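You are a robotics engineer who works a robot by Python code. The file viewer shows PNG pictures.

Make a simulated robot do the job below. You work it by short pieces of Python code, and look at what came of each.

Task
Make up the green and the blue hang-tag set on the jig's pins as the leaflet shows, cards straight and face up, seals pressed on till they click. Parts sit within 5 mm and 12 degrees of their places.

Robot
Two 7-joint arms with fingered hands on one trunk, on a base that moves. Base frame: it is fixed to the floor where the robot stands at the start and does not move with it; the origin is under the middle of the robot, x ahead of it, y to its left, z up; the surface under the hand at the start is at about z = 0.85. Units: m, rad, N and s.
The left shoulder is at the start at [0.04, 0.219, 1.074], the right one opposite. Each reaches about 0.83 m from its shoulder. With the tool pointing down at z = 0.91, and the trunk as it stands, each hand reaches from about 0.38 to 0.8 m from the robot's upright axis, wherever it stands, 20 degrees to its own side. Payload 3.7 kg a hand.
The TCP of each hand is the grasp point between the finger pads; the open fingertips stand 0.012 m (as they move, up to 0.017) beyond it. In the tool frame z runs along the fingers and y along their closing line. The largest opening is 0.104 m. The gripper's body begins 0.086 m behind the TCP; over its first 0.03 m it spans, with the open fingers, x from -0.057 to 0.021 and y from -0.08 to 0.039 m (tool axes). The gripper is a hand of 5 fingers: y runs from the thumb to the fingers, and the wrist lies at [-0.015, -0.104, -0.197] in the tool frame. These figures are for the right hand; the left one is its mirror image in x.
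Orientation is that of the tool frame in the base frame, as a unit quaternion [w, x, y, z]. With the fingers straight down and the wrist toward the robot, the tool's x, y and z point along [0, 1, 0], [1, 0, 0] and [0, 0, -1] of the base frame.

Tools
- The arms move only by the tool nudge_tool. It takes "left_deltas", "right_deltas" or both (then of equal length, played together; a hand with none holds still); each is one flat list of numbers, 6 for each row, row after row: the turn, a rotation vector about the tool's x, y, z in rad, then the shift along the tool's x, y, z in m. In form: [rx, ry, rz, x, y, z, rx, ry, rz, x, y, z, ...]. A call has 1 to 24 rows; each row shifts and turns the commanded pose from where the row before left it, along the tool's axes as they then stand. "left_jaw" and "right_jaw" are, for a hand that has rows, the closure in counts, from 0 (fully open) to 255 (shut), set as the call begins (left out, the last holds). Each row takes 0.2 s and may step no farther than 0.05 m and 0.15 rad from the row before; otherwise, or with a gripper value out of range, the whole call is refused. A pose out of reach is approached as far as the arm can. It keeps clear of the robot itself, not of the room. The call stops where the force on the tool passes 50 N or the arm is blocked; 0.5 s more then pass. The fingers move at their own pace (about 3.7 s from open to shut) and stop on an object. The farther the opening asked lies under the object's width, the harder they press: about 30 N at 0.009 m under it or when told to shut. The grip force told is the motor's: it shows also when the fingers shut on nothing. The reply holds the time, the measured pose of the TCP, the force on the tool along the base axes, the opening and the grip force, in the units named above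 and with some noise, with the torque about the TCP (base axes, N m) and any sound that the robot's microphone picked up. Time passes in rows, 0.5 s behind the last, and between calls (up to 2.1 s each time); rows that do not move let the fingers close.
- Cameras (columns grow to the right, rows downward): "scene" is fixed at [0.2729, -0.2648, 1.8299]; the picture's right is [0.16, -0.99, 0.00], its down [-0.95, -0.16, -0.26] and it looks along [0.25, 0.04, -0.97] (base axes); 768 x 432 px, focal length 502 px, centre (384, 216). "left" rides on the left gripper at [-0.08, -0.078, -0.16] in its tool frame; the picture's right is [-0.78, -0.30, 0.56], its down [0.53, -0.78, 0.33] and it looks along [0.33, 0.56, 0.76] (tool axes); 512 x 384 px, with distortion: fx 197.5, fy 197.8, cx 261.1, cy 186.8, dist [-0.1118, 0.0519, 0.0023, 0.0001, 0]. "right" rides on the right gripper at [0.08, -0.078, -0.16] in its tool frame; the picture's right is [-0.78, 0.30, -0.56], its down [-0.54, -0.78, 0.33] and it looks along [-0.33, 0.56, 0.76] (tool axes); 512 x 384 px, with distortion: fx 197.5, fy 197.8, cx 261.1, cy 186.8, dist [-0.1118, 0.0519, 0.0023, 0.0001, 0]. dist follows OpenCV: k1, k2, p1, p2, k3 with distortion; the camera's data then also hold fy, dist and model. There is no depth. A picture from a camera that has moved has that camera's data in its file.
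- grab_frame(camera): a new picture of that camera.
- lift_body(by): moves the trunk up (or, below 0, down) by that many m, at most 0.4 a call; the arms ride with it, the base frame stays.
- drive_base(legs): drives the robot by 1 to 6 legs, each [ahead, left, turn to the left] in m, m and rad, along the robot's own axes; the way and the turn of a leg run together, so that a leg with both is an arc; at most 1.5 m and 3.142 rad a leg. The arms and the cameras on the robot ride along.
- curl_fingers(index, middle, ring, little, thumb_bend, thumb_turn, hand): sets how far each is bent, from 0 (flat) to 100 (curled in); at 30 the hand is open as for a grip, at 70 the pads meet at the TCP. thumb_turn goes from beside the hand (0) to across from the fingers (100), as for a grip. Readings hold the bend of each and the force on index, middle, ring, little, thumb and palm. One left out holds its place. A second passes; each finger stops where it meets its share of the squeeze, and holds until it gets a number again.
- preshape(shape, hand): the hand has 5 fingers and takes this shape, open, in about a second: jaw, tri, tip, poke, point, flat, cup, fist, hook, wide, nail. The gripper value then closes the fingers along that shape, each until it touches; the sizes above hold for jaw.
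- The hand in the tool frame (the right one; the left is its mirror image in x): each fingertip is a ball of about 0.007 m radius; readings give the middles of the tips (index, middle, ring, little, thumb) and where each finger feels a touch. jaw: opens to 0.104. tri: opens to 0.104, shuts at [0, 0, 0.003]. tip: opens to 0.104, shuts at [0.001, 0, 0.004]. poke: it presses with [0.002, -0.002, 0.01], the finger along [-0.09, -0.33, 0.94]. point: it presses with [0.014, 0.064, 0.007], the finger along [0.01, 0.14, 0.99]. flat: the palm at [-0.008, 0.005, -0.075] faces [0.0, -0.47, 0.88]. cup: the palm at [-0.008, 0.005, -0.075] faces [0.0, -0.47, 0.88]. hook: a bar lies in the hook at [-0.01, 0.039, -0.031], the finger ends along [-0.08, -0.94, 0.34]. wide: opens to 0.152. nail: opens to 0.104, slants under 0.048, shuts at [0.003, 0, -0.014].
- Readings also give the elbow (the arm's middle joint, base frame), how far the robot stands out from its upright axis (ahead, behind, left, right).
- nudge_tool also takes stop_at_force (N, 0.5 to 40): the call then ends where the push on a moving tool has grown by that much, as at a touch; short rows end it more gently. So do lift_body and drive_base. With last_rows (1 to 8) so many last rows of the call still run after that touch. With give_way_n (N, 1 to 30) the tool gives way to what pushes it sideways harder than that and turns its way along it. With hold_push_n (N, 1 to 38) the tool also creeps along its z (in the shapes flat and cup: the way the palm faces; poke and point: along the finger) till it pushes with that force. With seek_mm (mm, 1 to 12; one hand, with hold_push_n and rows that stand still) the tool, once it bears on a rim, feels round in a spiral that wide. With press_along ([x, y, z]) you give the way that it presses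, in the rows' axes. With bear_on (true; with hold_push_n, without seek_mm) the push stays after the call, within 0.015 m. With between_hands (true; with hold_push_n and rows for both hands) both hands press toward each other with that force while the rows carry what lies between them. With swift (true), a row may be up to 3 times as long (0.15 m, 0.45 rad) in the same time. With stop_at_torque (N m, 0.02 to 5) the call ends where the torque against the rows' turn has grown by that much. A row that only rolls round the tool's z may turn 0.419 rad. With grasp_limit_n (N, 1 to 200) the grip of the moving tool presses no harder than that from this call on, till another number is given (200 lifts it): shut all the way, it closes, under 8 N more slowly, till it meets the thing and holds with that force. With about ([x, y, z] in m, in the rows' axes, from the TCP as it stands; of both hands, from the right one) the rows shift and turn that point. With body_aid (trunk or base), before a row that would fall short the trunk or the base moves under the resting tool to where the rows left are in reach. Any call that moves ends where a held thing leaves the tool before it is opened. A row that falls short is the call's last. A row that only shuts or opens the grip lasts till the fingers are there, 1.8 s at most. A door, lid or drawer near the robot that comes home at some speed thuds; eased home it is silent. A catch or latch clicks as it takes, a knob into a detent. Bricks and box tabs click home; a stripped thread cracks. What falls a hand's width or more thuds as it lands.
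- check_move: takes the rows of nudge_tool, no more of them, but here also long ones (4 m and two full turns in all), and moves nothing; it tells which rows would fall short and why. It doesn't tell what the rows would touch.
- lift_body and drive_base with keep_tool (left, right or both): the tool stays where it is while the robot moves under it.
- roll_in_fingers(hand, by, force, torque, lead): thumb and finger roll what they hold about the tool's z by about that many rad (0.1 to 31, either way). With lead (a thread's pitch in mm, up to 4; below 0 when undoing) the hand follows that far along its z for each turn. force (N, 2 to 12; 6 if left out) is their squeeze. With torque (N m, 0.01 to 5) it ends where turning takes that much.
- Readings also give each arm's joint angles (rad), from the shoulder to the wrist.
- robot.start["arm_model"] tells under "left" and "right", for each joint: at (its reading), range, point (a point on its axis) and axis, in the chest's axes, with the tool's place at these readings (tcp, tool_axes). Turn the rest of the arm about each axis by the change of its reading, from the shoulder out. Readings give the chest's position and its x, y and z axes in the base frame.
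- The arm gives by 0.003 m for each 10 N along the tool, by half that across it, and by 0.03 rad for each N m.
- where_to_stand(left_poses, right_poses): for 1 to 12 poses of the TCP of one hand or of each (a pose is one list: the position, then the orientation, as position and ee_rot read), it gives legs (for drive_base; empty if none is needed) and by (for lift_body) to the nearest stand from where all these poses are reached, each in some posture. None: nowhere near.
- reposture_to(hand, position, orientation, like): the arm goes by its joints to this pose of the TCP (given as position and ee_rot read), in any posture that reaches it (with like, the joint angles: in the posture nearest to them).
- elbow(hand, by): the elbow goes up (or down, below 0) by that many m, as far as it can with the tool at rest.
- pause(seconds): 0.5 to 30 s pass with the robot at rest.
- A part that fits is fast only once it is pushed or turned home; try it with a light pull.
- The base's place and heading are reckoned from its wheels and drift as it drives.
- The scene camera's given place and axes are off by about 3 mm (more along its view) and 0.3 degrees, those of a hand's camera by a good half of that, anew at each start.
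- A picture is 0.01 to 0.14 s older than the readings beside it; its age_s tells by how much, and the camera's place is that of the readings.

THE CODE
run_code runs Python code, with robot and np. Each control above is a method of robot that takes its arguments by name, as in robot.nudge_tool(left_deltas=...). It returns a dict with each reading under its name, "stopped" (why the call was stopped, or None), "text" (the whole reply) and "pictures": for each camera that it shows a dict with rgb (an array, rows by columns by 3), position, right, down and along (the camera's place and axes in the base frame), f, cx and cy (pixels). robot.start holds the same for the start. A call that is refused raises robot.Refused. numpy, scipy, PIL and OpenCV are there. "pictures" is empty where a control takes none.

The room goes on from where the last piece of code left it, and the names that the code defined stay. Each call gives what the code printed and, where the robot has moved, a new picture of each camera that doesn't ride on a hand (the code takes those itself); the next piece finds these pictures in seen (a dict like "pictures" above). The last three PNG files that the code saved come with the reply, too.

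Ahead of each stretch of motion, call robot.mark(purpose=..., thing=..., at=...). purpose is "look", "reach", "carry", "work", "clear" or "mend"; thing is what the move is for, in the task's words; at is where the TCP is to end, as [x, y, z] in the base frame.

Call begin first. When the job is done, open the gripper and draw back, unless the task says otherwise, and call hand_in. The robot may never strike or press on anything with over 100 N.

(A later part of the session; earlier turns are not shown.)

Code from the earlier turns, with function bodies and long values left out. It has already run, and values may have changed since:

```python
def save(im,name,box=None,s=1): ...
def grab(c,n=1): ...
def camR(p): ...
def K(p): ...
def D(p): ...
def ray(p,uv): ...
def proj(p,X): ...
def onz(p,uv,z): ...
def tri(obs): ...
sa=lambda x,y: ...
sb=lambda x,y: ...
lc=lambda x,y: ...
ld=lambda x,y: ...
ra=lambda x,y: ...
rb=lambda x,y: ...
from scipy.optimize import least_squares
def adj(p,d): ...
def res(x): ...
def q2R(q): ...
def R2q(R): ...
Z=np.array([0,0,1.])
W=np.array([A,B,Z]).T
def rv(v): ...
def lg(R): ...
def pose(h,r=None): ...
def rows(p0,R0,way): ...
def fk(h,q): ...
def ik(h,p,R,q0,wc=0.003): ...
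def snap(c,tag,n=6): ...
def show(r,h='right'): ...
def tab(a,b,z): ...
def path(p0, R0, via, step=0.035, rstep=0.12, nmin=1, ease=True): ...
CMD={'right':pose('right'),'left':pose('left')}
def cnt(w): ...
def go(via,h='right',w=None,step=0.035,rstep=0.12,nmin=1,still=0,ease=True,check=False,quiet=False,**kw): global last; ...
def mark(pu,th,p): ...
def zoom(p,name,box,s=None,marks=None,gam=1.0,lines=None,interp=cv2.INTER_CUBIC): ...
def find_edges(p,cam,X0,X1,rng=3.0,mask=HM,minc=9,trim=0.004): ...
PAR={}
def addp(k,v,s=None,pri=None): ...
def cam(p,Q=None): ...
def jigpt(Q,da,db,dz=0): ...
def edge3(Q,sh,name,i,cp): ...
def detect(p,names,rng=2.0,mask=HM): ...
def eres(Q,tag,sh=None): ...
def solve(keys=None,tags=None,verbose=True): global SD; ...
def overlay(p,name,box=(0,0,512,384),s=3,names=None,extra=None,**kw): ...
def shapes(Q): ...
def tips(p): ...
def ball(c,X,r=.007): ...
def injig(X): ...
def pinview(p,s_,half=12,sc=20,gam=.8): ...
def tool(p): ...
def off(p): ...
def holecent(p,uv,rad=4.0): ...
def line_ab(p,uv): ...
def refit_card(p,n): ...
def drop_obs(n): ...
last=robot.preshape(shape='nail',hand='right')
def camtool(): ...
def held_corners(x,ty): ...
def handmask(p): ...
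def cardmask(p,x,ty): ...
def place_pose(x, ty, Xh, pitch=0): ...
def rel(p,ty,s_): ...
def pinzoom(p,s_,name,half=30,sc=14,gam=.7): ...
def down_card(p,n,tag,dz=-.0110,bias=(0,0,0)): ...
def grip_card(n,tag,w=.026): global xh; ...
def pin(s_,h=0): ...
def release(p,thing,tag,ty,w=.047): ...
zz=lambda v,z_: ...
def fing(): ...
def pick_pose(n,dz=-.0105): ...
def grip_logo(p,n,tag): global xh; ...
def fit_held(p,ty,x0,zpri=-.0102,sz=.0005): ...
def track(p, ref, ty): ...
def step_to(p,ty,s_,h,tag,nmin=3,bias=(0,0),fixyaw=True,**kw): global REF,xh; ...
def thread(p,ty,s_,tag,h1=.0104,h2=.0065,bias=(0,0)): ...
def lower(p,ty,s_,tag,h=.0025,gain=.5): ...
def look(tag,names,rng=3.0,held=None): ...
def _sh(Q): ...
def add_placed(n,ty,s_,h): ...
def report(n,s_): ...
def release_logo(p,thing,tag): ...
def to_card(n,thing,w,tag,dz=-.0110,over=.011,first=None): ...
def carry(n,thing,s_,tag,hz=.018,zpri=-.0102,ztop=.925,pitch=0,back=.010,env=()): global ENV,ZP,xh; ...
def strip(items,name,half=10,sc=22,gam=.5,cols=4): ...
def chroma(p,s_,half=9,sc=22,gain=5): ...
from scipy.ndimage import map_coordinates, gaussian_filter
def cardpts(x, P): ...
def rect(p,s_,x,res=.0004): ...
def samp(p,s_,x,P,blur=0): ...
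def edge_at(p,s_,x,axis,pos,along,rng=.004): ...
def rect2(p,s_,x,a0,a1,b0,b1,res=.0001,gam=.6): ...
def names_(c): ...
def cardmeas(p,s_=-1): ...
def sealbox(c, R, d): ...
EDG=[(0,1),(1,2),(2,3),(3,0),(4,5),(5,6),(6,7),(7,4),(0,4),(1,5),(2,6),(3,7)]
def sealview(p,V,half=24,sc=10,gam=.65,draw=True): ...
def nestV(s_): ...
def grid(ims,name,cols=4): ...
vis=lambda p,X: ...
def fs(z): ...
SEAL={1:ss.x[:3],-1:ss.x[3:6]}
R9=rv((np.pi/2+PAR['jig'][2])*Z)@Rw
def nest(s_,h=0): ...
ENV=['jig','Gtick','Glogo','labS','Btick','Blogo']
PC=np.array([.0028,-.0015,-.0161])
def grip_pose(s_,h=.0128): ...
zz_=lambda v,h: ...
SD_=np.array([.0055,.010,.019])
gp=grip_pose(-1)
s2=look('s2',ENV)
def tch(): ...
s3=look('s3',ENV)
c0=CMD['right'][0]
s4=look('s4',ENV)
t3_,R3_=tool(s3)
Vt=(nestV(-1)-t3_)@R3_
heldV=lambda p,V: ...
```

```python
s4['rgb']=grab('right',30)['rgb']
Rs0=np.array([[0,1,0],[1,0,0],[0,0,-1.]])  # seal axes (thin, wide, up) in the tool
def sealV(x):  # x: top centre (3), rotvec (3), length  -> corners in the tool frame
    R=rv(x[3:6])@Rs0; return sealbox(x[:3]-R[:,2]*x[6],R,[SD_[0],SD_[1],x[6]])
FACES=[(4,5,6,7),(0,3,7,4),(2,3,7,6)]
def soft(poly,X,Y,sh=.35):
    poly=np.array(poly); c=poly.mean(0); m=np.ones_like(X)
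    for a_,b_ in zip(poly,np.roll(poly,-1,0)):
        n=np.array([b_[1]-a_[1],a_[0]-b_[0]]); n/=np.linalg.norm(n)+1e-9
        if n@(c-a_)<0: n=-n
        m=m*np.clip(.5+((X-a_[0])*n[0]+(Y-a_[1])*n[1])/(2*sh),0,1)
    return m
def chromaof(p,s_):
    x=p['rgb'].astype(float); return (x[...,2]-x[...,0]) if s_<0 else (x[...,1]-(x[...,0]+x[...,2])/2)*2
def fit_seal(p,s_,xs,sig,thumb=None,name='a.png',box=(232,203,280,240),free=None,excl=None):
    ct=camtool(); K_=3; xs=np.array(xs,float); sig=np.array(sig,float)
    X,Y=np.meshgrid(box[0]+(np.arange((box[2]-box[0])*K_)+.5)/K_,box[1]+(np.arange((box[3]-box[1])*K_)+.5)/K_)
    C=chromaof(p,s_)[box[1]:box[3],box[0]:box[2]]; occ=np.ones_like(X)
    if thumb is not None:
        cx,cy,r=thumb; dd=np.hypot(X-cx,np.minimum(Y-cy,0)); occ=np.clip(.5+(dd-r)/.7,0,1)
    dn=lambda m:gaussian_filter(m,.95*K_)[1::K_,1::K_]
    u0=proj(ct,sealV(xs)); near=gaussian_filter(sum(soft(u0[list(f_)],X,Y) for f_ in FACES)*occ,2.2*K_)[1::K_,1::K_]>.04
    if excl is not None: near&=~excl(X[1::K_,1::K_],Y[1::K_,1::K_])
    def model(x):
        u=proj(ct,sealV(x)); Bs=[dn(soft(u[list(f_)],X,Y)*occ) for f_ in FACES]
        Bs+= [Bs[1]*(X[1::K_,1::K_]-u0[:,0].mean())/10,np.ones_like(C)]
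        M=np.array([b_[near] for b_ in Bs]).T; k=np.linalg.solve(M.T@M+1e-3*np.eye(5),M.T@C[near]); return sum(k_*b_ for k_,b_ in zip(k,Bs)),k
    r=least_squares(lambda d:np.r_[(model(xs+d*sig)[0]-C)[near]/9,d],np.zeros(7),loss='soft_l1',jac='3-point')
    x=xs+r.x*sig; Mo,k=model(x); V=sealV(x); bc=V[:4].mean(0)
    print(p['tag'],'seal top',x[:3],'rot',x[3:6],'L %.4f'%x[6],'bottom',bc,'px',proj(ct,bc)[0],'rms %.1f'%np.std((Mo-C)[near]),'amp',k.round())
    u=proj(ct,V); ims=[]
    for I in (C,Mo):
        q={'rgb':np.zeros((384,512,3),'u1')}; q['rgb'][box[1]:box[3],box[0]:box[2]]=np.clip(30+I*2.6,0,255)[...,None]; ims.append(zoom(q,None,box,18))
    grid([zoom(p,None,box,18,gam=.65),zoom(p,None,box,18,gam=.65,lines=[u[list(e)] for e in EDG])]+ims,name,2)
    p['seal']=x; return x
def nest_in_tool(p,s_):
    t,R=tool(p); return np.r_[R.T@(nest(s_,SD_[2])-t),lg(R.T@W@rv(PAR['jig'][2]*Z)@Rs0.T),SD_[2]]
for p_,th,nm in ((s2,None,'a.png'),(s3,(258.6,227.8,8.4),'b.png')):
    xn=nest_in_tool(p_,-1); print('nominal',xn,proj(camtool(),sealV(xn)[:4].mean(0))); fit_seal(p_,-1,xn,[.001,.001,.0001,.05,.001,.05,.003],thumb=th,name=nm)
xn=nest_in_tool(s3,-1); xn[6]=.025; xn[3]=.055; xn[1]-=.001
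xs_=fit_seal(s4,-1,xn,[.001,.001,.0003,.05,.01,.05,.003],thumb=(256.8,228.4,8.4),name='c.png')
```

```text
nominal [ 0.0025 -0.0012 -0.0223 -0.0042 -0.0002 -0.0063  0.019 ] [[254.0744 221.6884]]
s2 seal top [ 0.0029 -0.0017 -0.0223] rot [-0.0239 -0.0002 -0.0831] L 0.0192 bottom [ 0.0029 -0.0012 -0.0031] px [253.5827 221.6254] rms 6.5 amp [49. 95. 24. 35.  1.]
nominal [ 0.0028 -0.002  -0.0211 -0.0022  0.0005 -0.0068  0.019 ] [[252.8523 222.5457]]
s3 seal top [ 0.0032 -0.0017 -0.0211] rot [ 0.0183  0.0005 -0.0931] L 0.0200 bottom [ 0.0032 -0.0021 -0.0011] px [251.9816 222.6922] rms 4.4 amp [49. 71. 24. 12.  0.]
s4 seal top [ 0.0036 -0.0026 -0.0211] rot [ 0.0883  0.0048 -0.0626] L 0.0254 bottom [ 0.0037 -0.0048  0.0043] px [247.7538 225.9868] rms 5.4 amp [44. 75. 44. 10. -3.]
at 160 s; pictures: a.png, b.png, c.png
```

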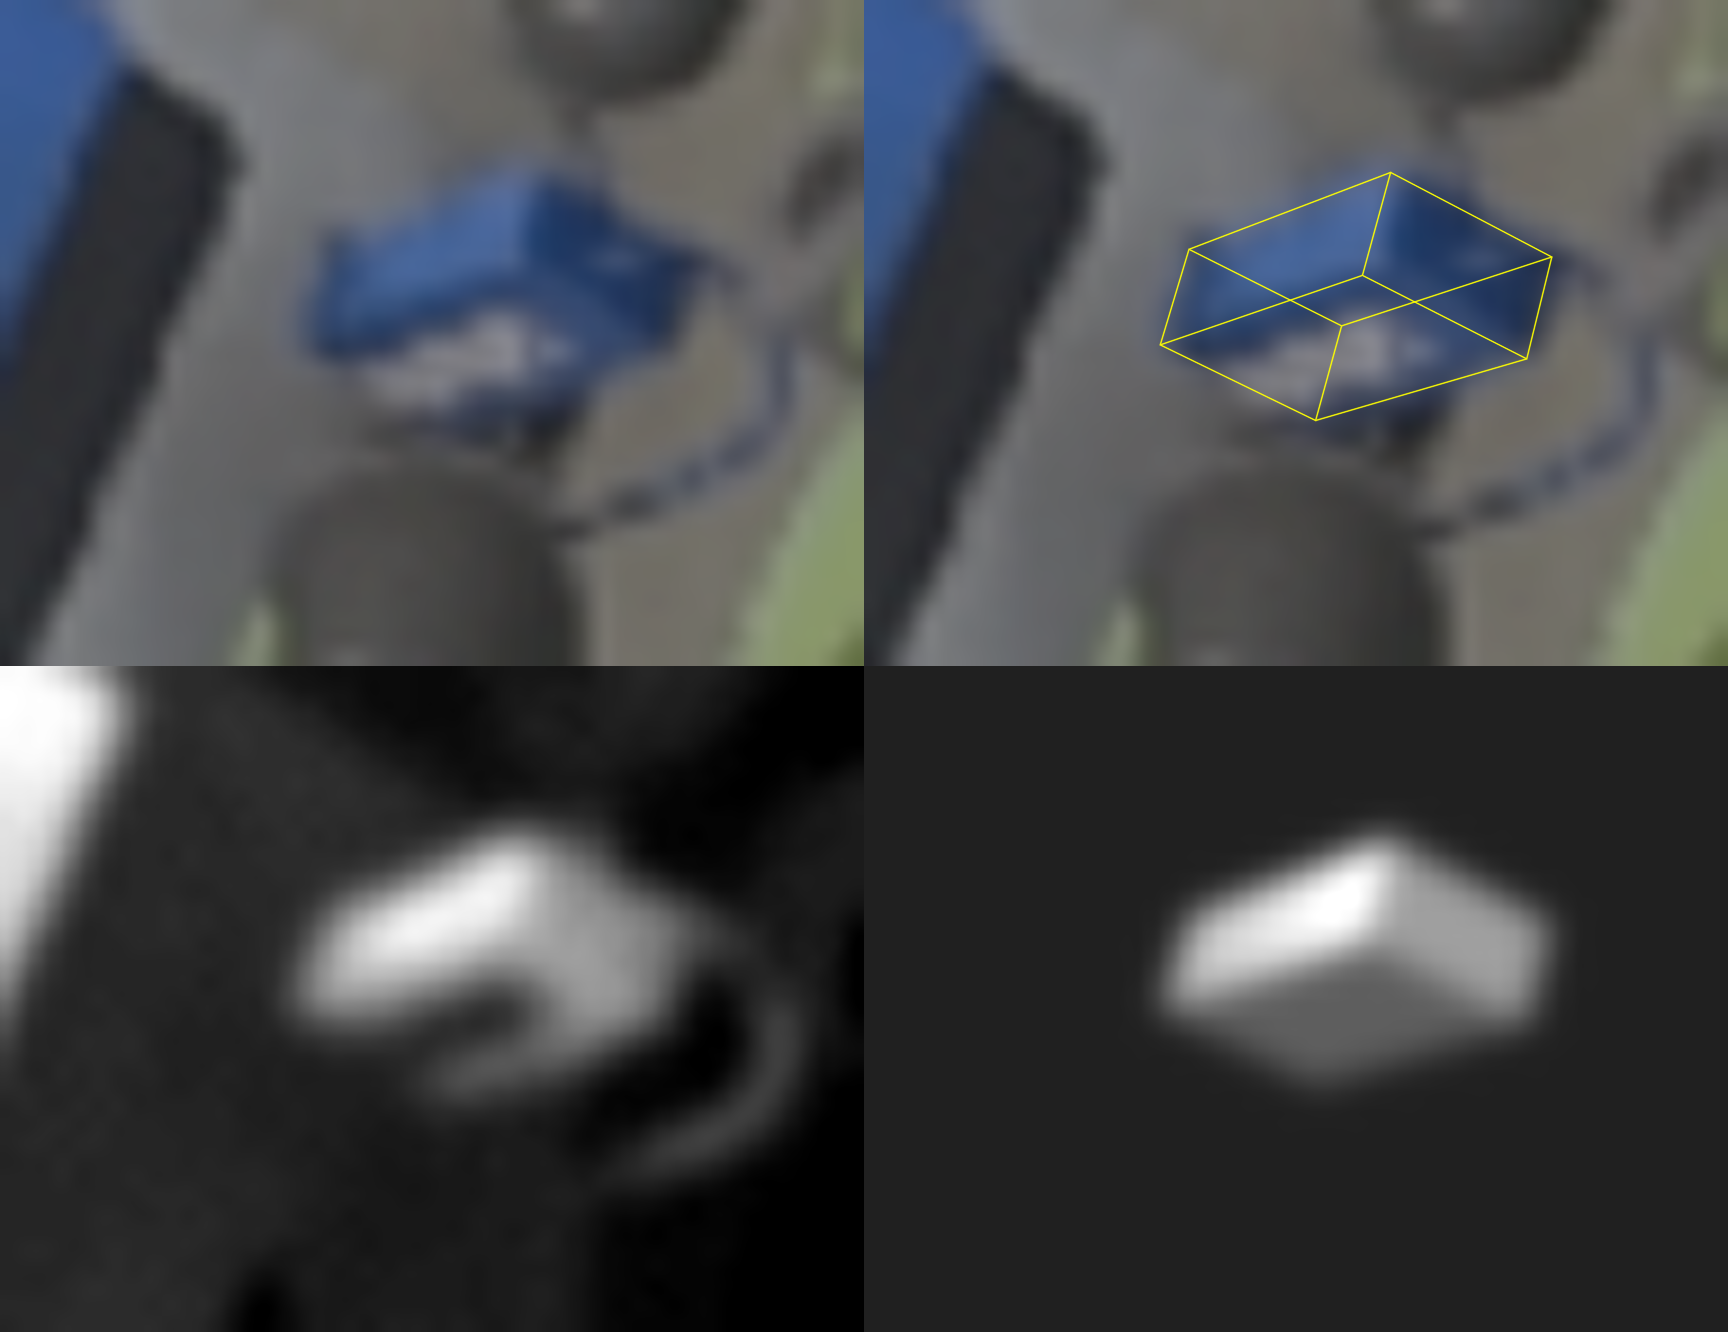

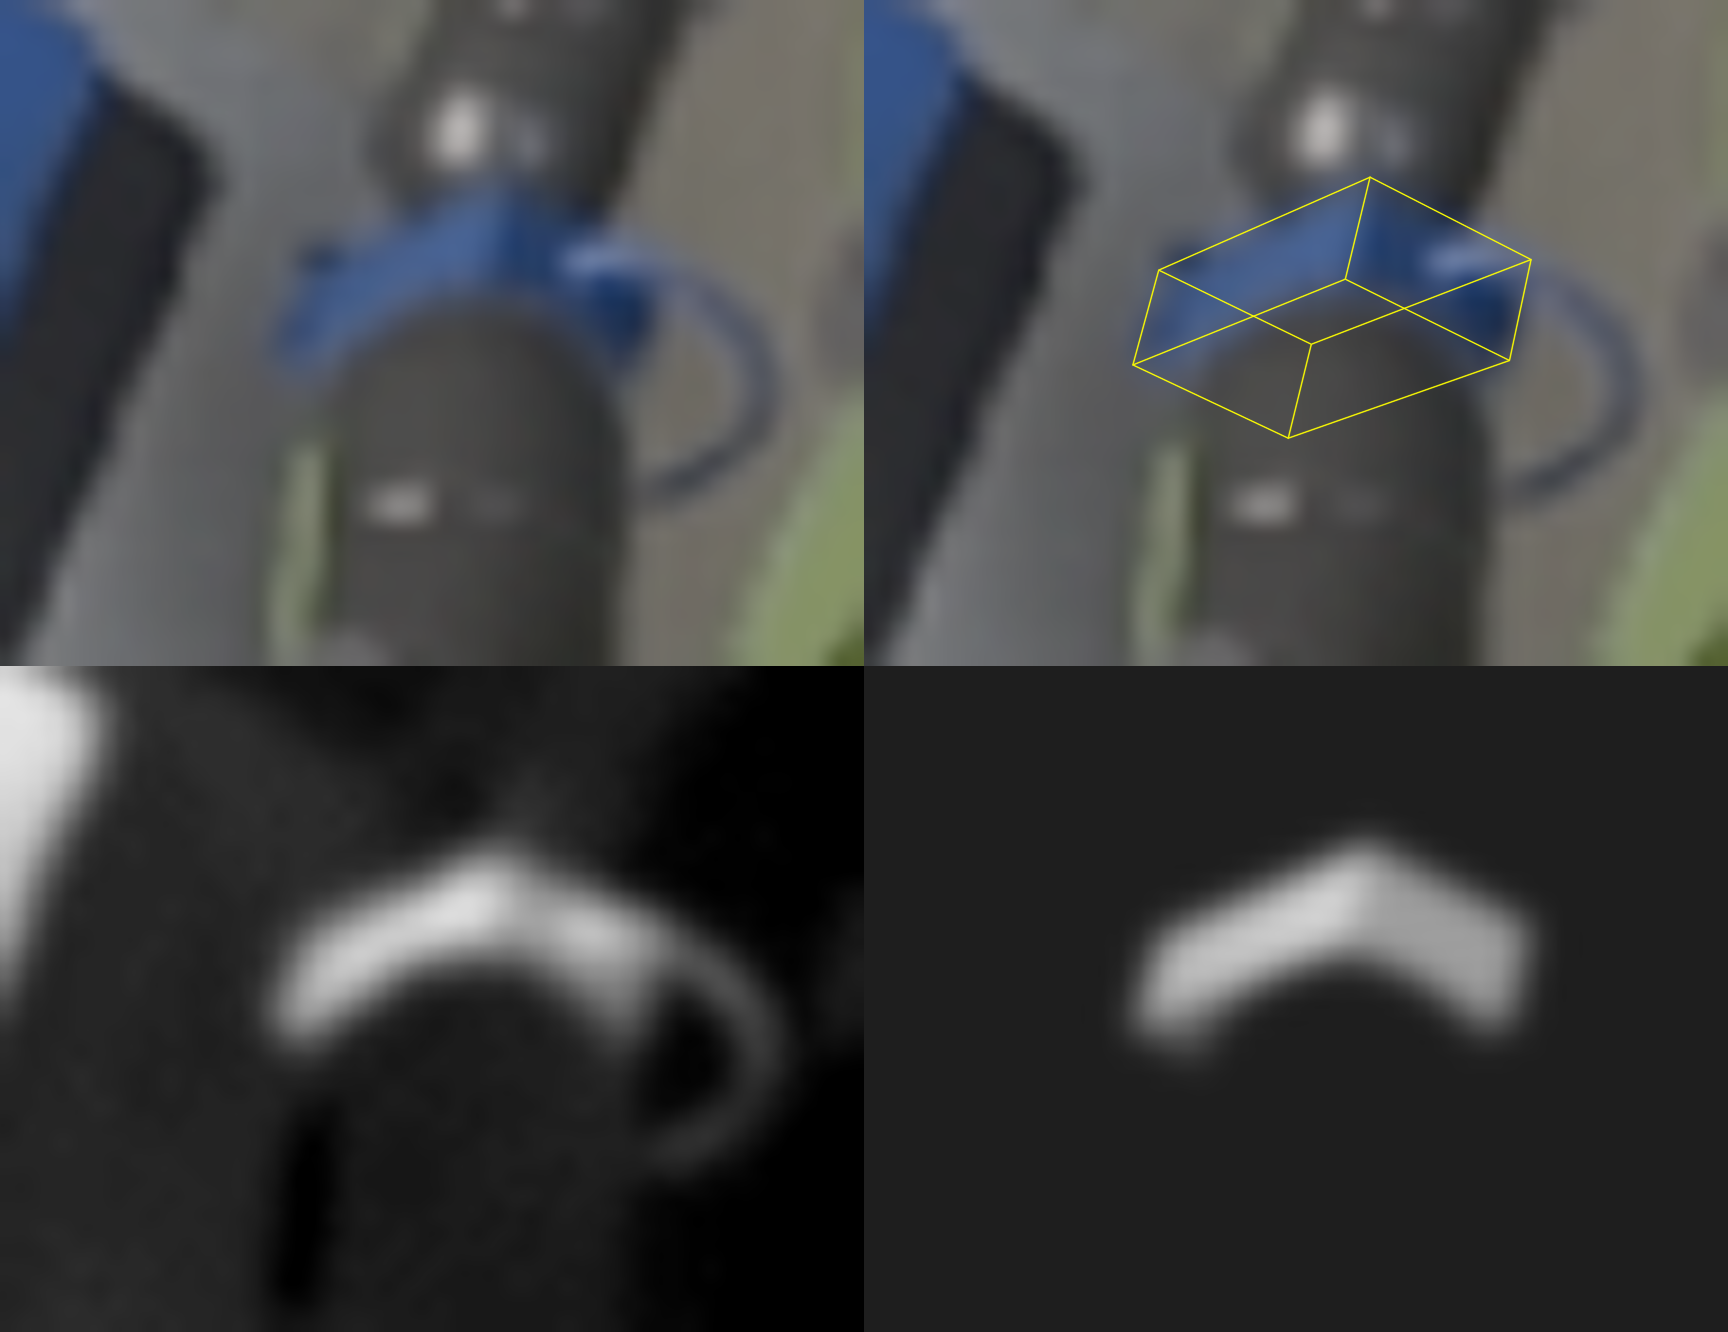

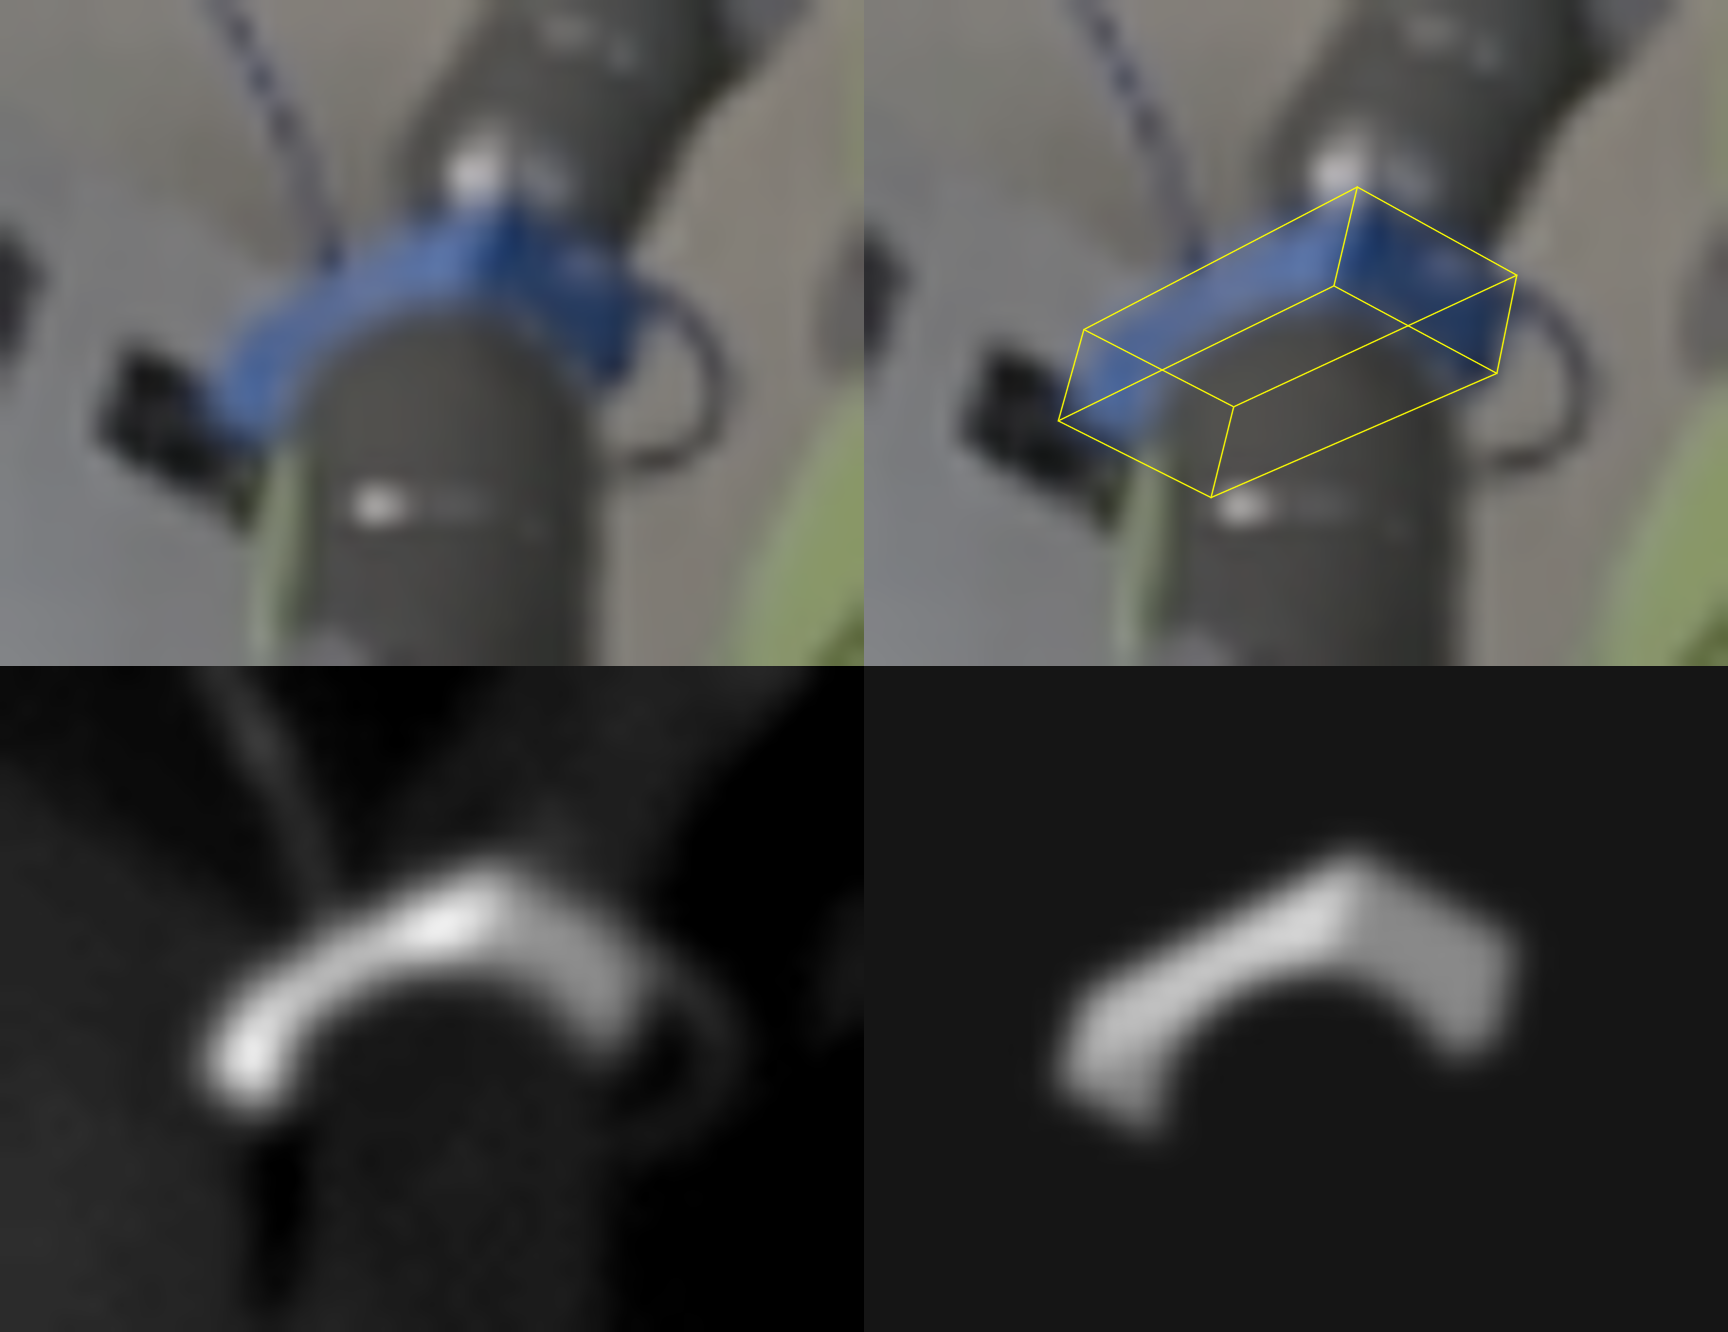

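```python
for uv in ((238.9,222.2),(237.3,227.2),(245.6,232.4)): print(np.round(W.T@(onz(cam(s4),uv,PAR['zj'][0])-nest(-1)).ravel()*1e3,1))
xs_=np.array([.0034,-.0026,-.0211,.08,0,-.015,.0252])
Rj=W@rv(PAR['jig'][2]*Z)
def seal_pose(x,P):
    R=Rj@(rv(x[3:6])@Rs0).T; return P-R@sealV(x)[:4].mean(0),R
def srel(p,s_,x=None):
    x=xs_ if x is None else x; t,R=tool(p); d=W.T@(t+R@sealV(x)[:4].mean(0)-pin(s_)); print(p['tag'],'bottom-pin mm',np.round(d*1e3,2),'seal rot',lg(Rj.T@R@rv(x[3:6])@Rs0)); return d
def sshow(p,s_,name='b.png',x=None,box=(226,198,282,244),ref=None):
    x=xs_ if x is None else x; u=proj(camtool(),sealV(x)); mk=proj(cam(p),[pin(s_,h) for h in (0,.005,.0105)])
    ims=[zoom(q,None,box,15,gam=.6) for q in ([ref] if ref else [])+[p]]+[zoom(q,None,box,15,gam=.6,lines=[u[list(e)] for e in EDG],marks=mk if q is p else None) for q in ([ref] if ref else [])+[p]]
    grid(ims,name,2)
pp,Rp=seal_pose(xs_,pin(-1,.0138)); pp=pp-tab(.0012,.0021,.0005); c0=CMD['right'][0]
go([(c0+.55*(pp-c0)+.003*Z,R9@rv(.7*lg(R9.T@Rp))),(pp,Rp)],step=.009); tch()
ENV=['jig','Gtick','Glogo','labS','Btick','Blogo']
s5=look('s5',ENV); srel(s5,-1); sshow(s5,-1,ref=s4); overlay(s5,'a.png',(120,120,340,330),5,names=ENV);
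```

```text
[3.1 5.8 0. ]
[-2.6  5.3  0. ]
[-3.1 -5.5  0. ]
t 161.7 stop None | tab [ 0.5376 -0.0983  0.8996] rot [-0.0576  0.0628 -1.5529] F [0.8, 1.1, 0.8] M [-0.01, -0.02, -0.02] w 0.0001 g 9.8 [9.5, 0.0, 0.1, 0.1, 9.6, 0.1]
   > right_touch: [[0.0016, 0.0001, -0.0105], -, -, -, [0.002, -0.0058, -0.0118]]
   > right joints allow a turn about the tool's z of: [2.443, -0.175]
   err(meas-cmd) [-0.0022 -0.0003  0.0002] [ 0.0032  0.0034 -0.0005]
   tips [ 0.0041  0.0048 -0.0127] [ 0.0037 -0.0107 -0.0149] touch-rel [array([-2.5, -4.7,  2.2]), array([-1.7,  4.9,  3.1])]
s5 n 689 med 0.23 f [ 0.0002 -0.0005 -0.     -0.0023 -0.0007  0.0016] 
  tool [ 0.5402 -0.0977  0.9007] rot [-0.0546  0.0624 -1.5525] tool-cmd [0.0004 0.0003 0.0013] tool-read [0.0026 0.0006 0.0011] 
  tips [array([ 0.5441, -0.0937,  0.9138]), array([ 0.5285, -0.0939,  0.9148])]
s5 bottom-pin mm [-0.87 -1.82 14.65] seal rot [0.0051 0.0053 0.0005]
a.png [120, 120, 340, 330] 5
at 162 s; pictures: scene, b.png, a.png
```

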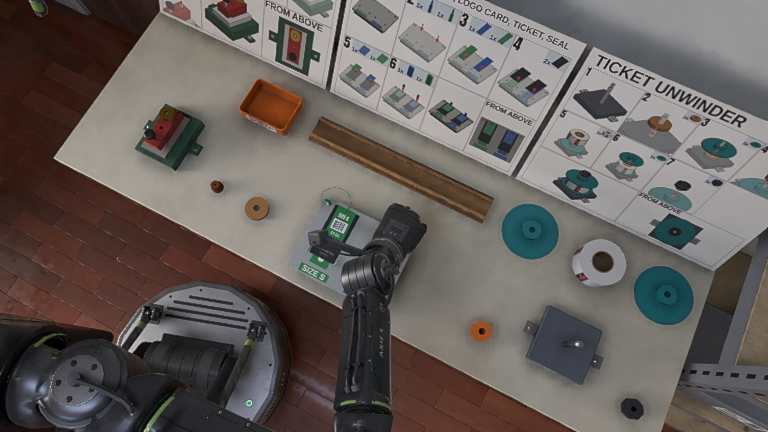

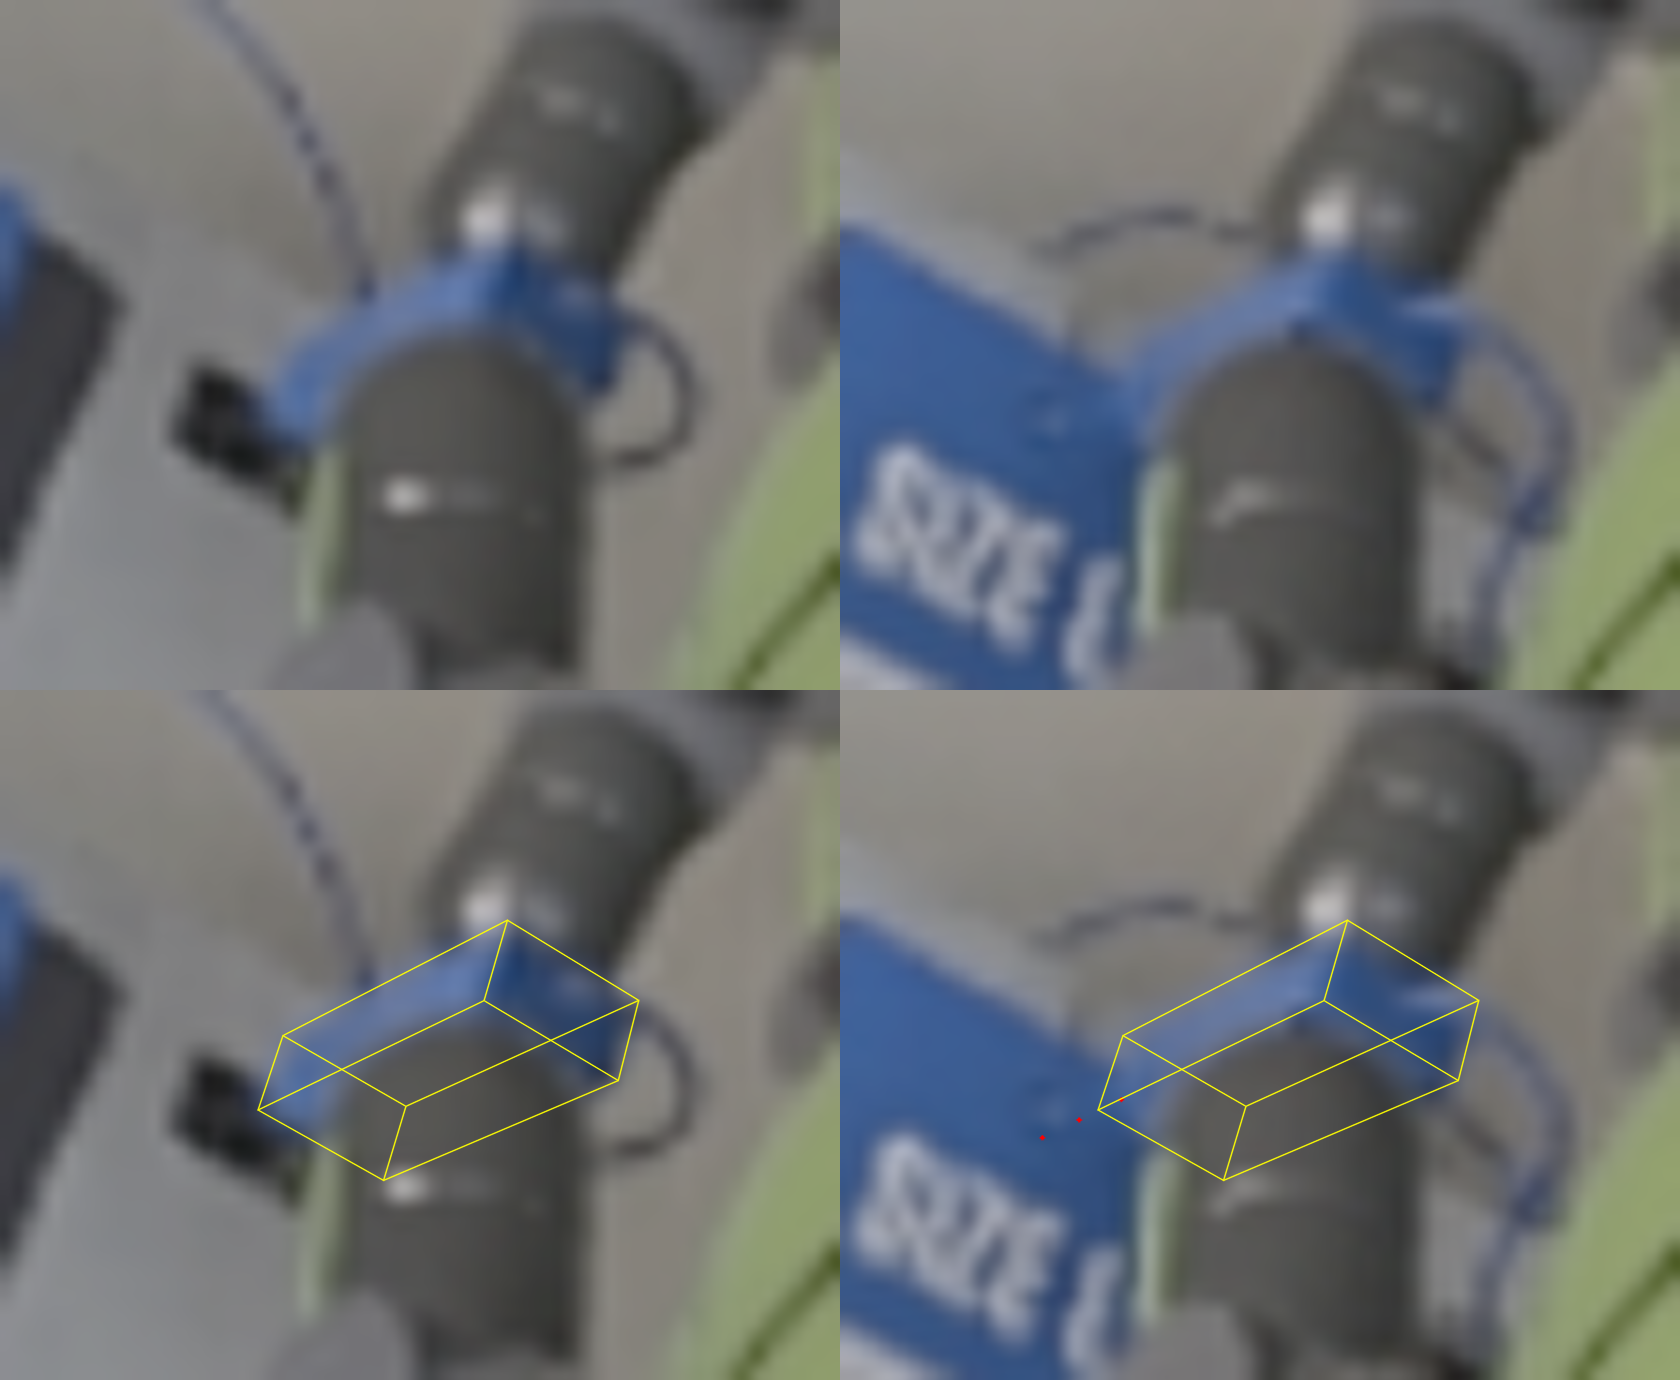

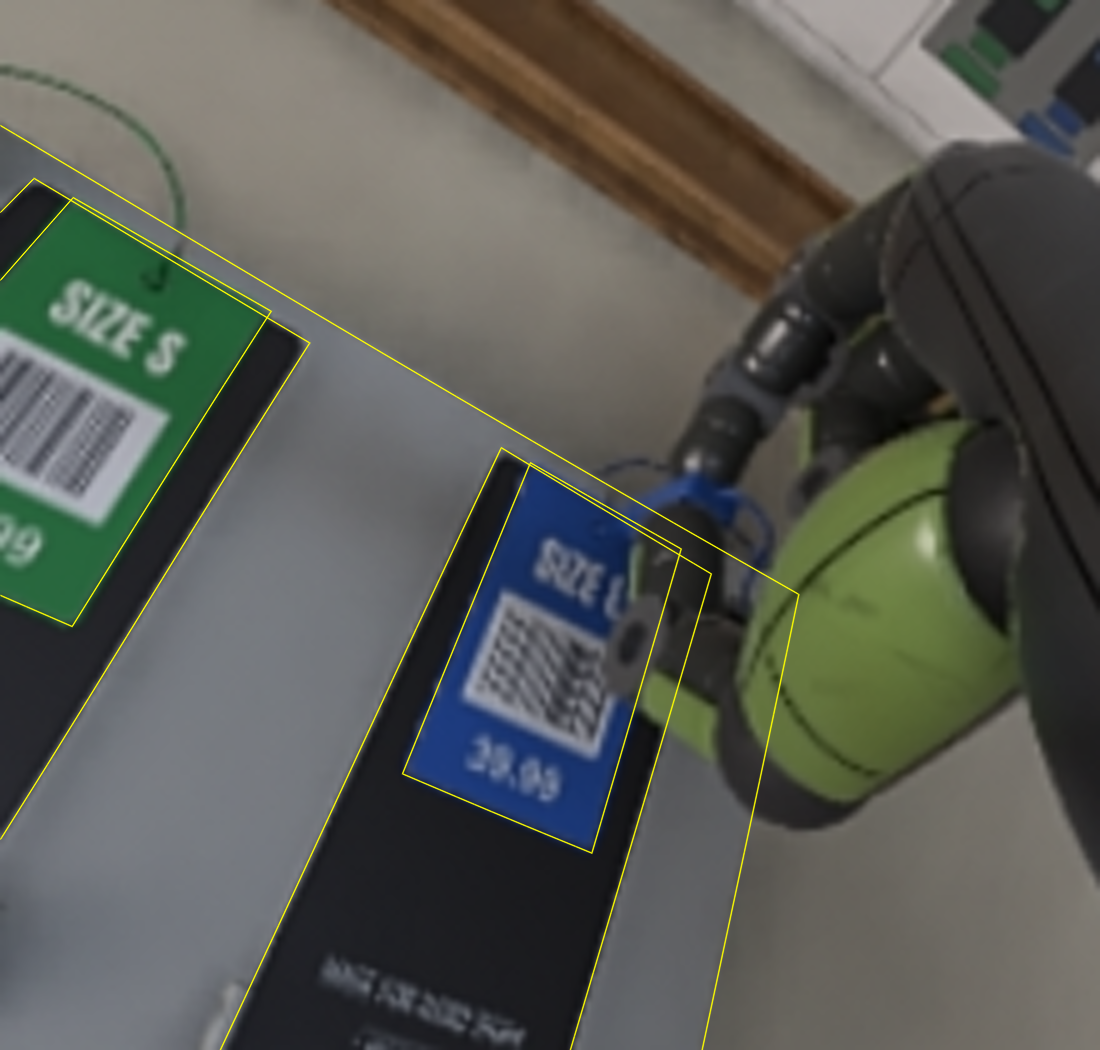

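```python
ex=lambda X,Y:(Y>217.3+.56*(X-240))&(X<252)
sg=[.001,.001,.0001,.05,.002,.01,.0001]
xa=fit_seal(s4,-1,xs_,sg,thumb=(256.8,228.4,8.4),name='c.png',excl=ex)
xb=fit_seal(s5,-1,xs_,sg,thumb=(256.4,228.7,8.4),name='c.png',excl=ex)
dx=xb-xa; print(dx, sealV(xs_+dx)[:4].mean(0)-sealV(xs_)[:4].mean(0))
if np.abs(sealV(xs_+dx)[:4].mean(0)-sealV(xs_)[:4].mean(0)).max()<.0008:
    xs_=xs_+.7*dx; d=srel(s5,-1)
    go([(CMD['right'][0]+W@((np.array([0,.0001,.0124])-d)*[.8,.9,1]),Rp)],step=.002,nmin=2,stop_at_force=2.5); tch()
    s6=look('s6',ENV); srel(s6,-1); sshow(s6,-1,ref=s5)
```

```text
s4 seal top [ 0.0035 -0.0029 -0.0211] rot [ 0.0371  0.0002 -0.0157] L 0.0252 bottom [ 0.0035 -0.0038  0.0041] px [248.3883 225.1175] rms 3.8 amp [44. 76. 23. 27. -2.]
s5 seal top [ 0.0034 -0.0032 -0.0211] rot [ 0.0475 -0.0001 -0.0216] L 0.0252 bottom [ 0.0034 -0.0044  0.0041] px [248.2725 225.652 ] rms 4.4 amp [59. 73. 40. 22. -2.]
[-0.0001 -0.0003 -0.      0.0103 -0.0003 -0.0059  0.    ] [-0.0001 -0.0005 -0.    ]
s5 bottom-pin mm [-1.25 -1.87 14.63] seal rot [0.0047 0.0125 0.0046]
t 162.5 stop None | tab [ 0.5395 -0.0949  0.897 ] rot [-0.0576  0.0628 -1.5529] F [0.8, -0.1, -0.1] M [-0.01, 0.01, -0.02] w 0.0001 g 10.0 [9.5, 0.1, 0.1, 0.0, 9.5, 0.0]
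   > right_touch: [[0.002, 0.0002, -0.0095], -, -, -, [0.0015, -0.006, -0.0121]]
   > right joints allow a turn about the tool's z of: [2.443, -0.175]
   err(meas-cmd) [-0.0014  0.0012 -0.0002] [ 0.0032  0.0034 -0.0005]
   tips [ 0.0041  0.0048 -0.0127] [ 0.0037 -0.0107 -0.0149] touch-rel [array([-2.1, -4.6,  3.2]), array([-2.2,  4.7,  2.8])]
s6 n 690 med 0.24 f [-0.0001 -0.      0.0011 -0.0008 -0.0012  0.0006] 
  tool [ 0.5413 -0.0951  0.8981] rot [-0.0556  0.061  -1.5525] tool-cmd [0.0005 0.0011 0.0009] tool-read [ 0.0019 -0.0001  0.0011] 
  tips [array([ 0.5452, -0.0911,  0.9112]), array([ 0.5296, -0.0912,  0.9122])]
s6 bottom-pin mm [-0.11  0.75 12.01] seal rot [0.0033 0.0128 0.0045]
at 163 s; pictures: scene, c.png, b.png
```

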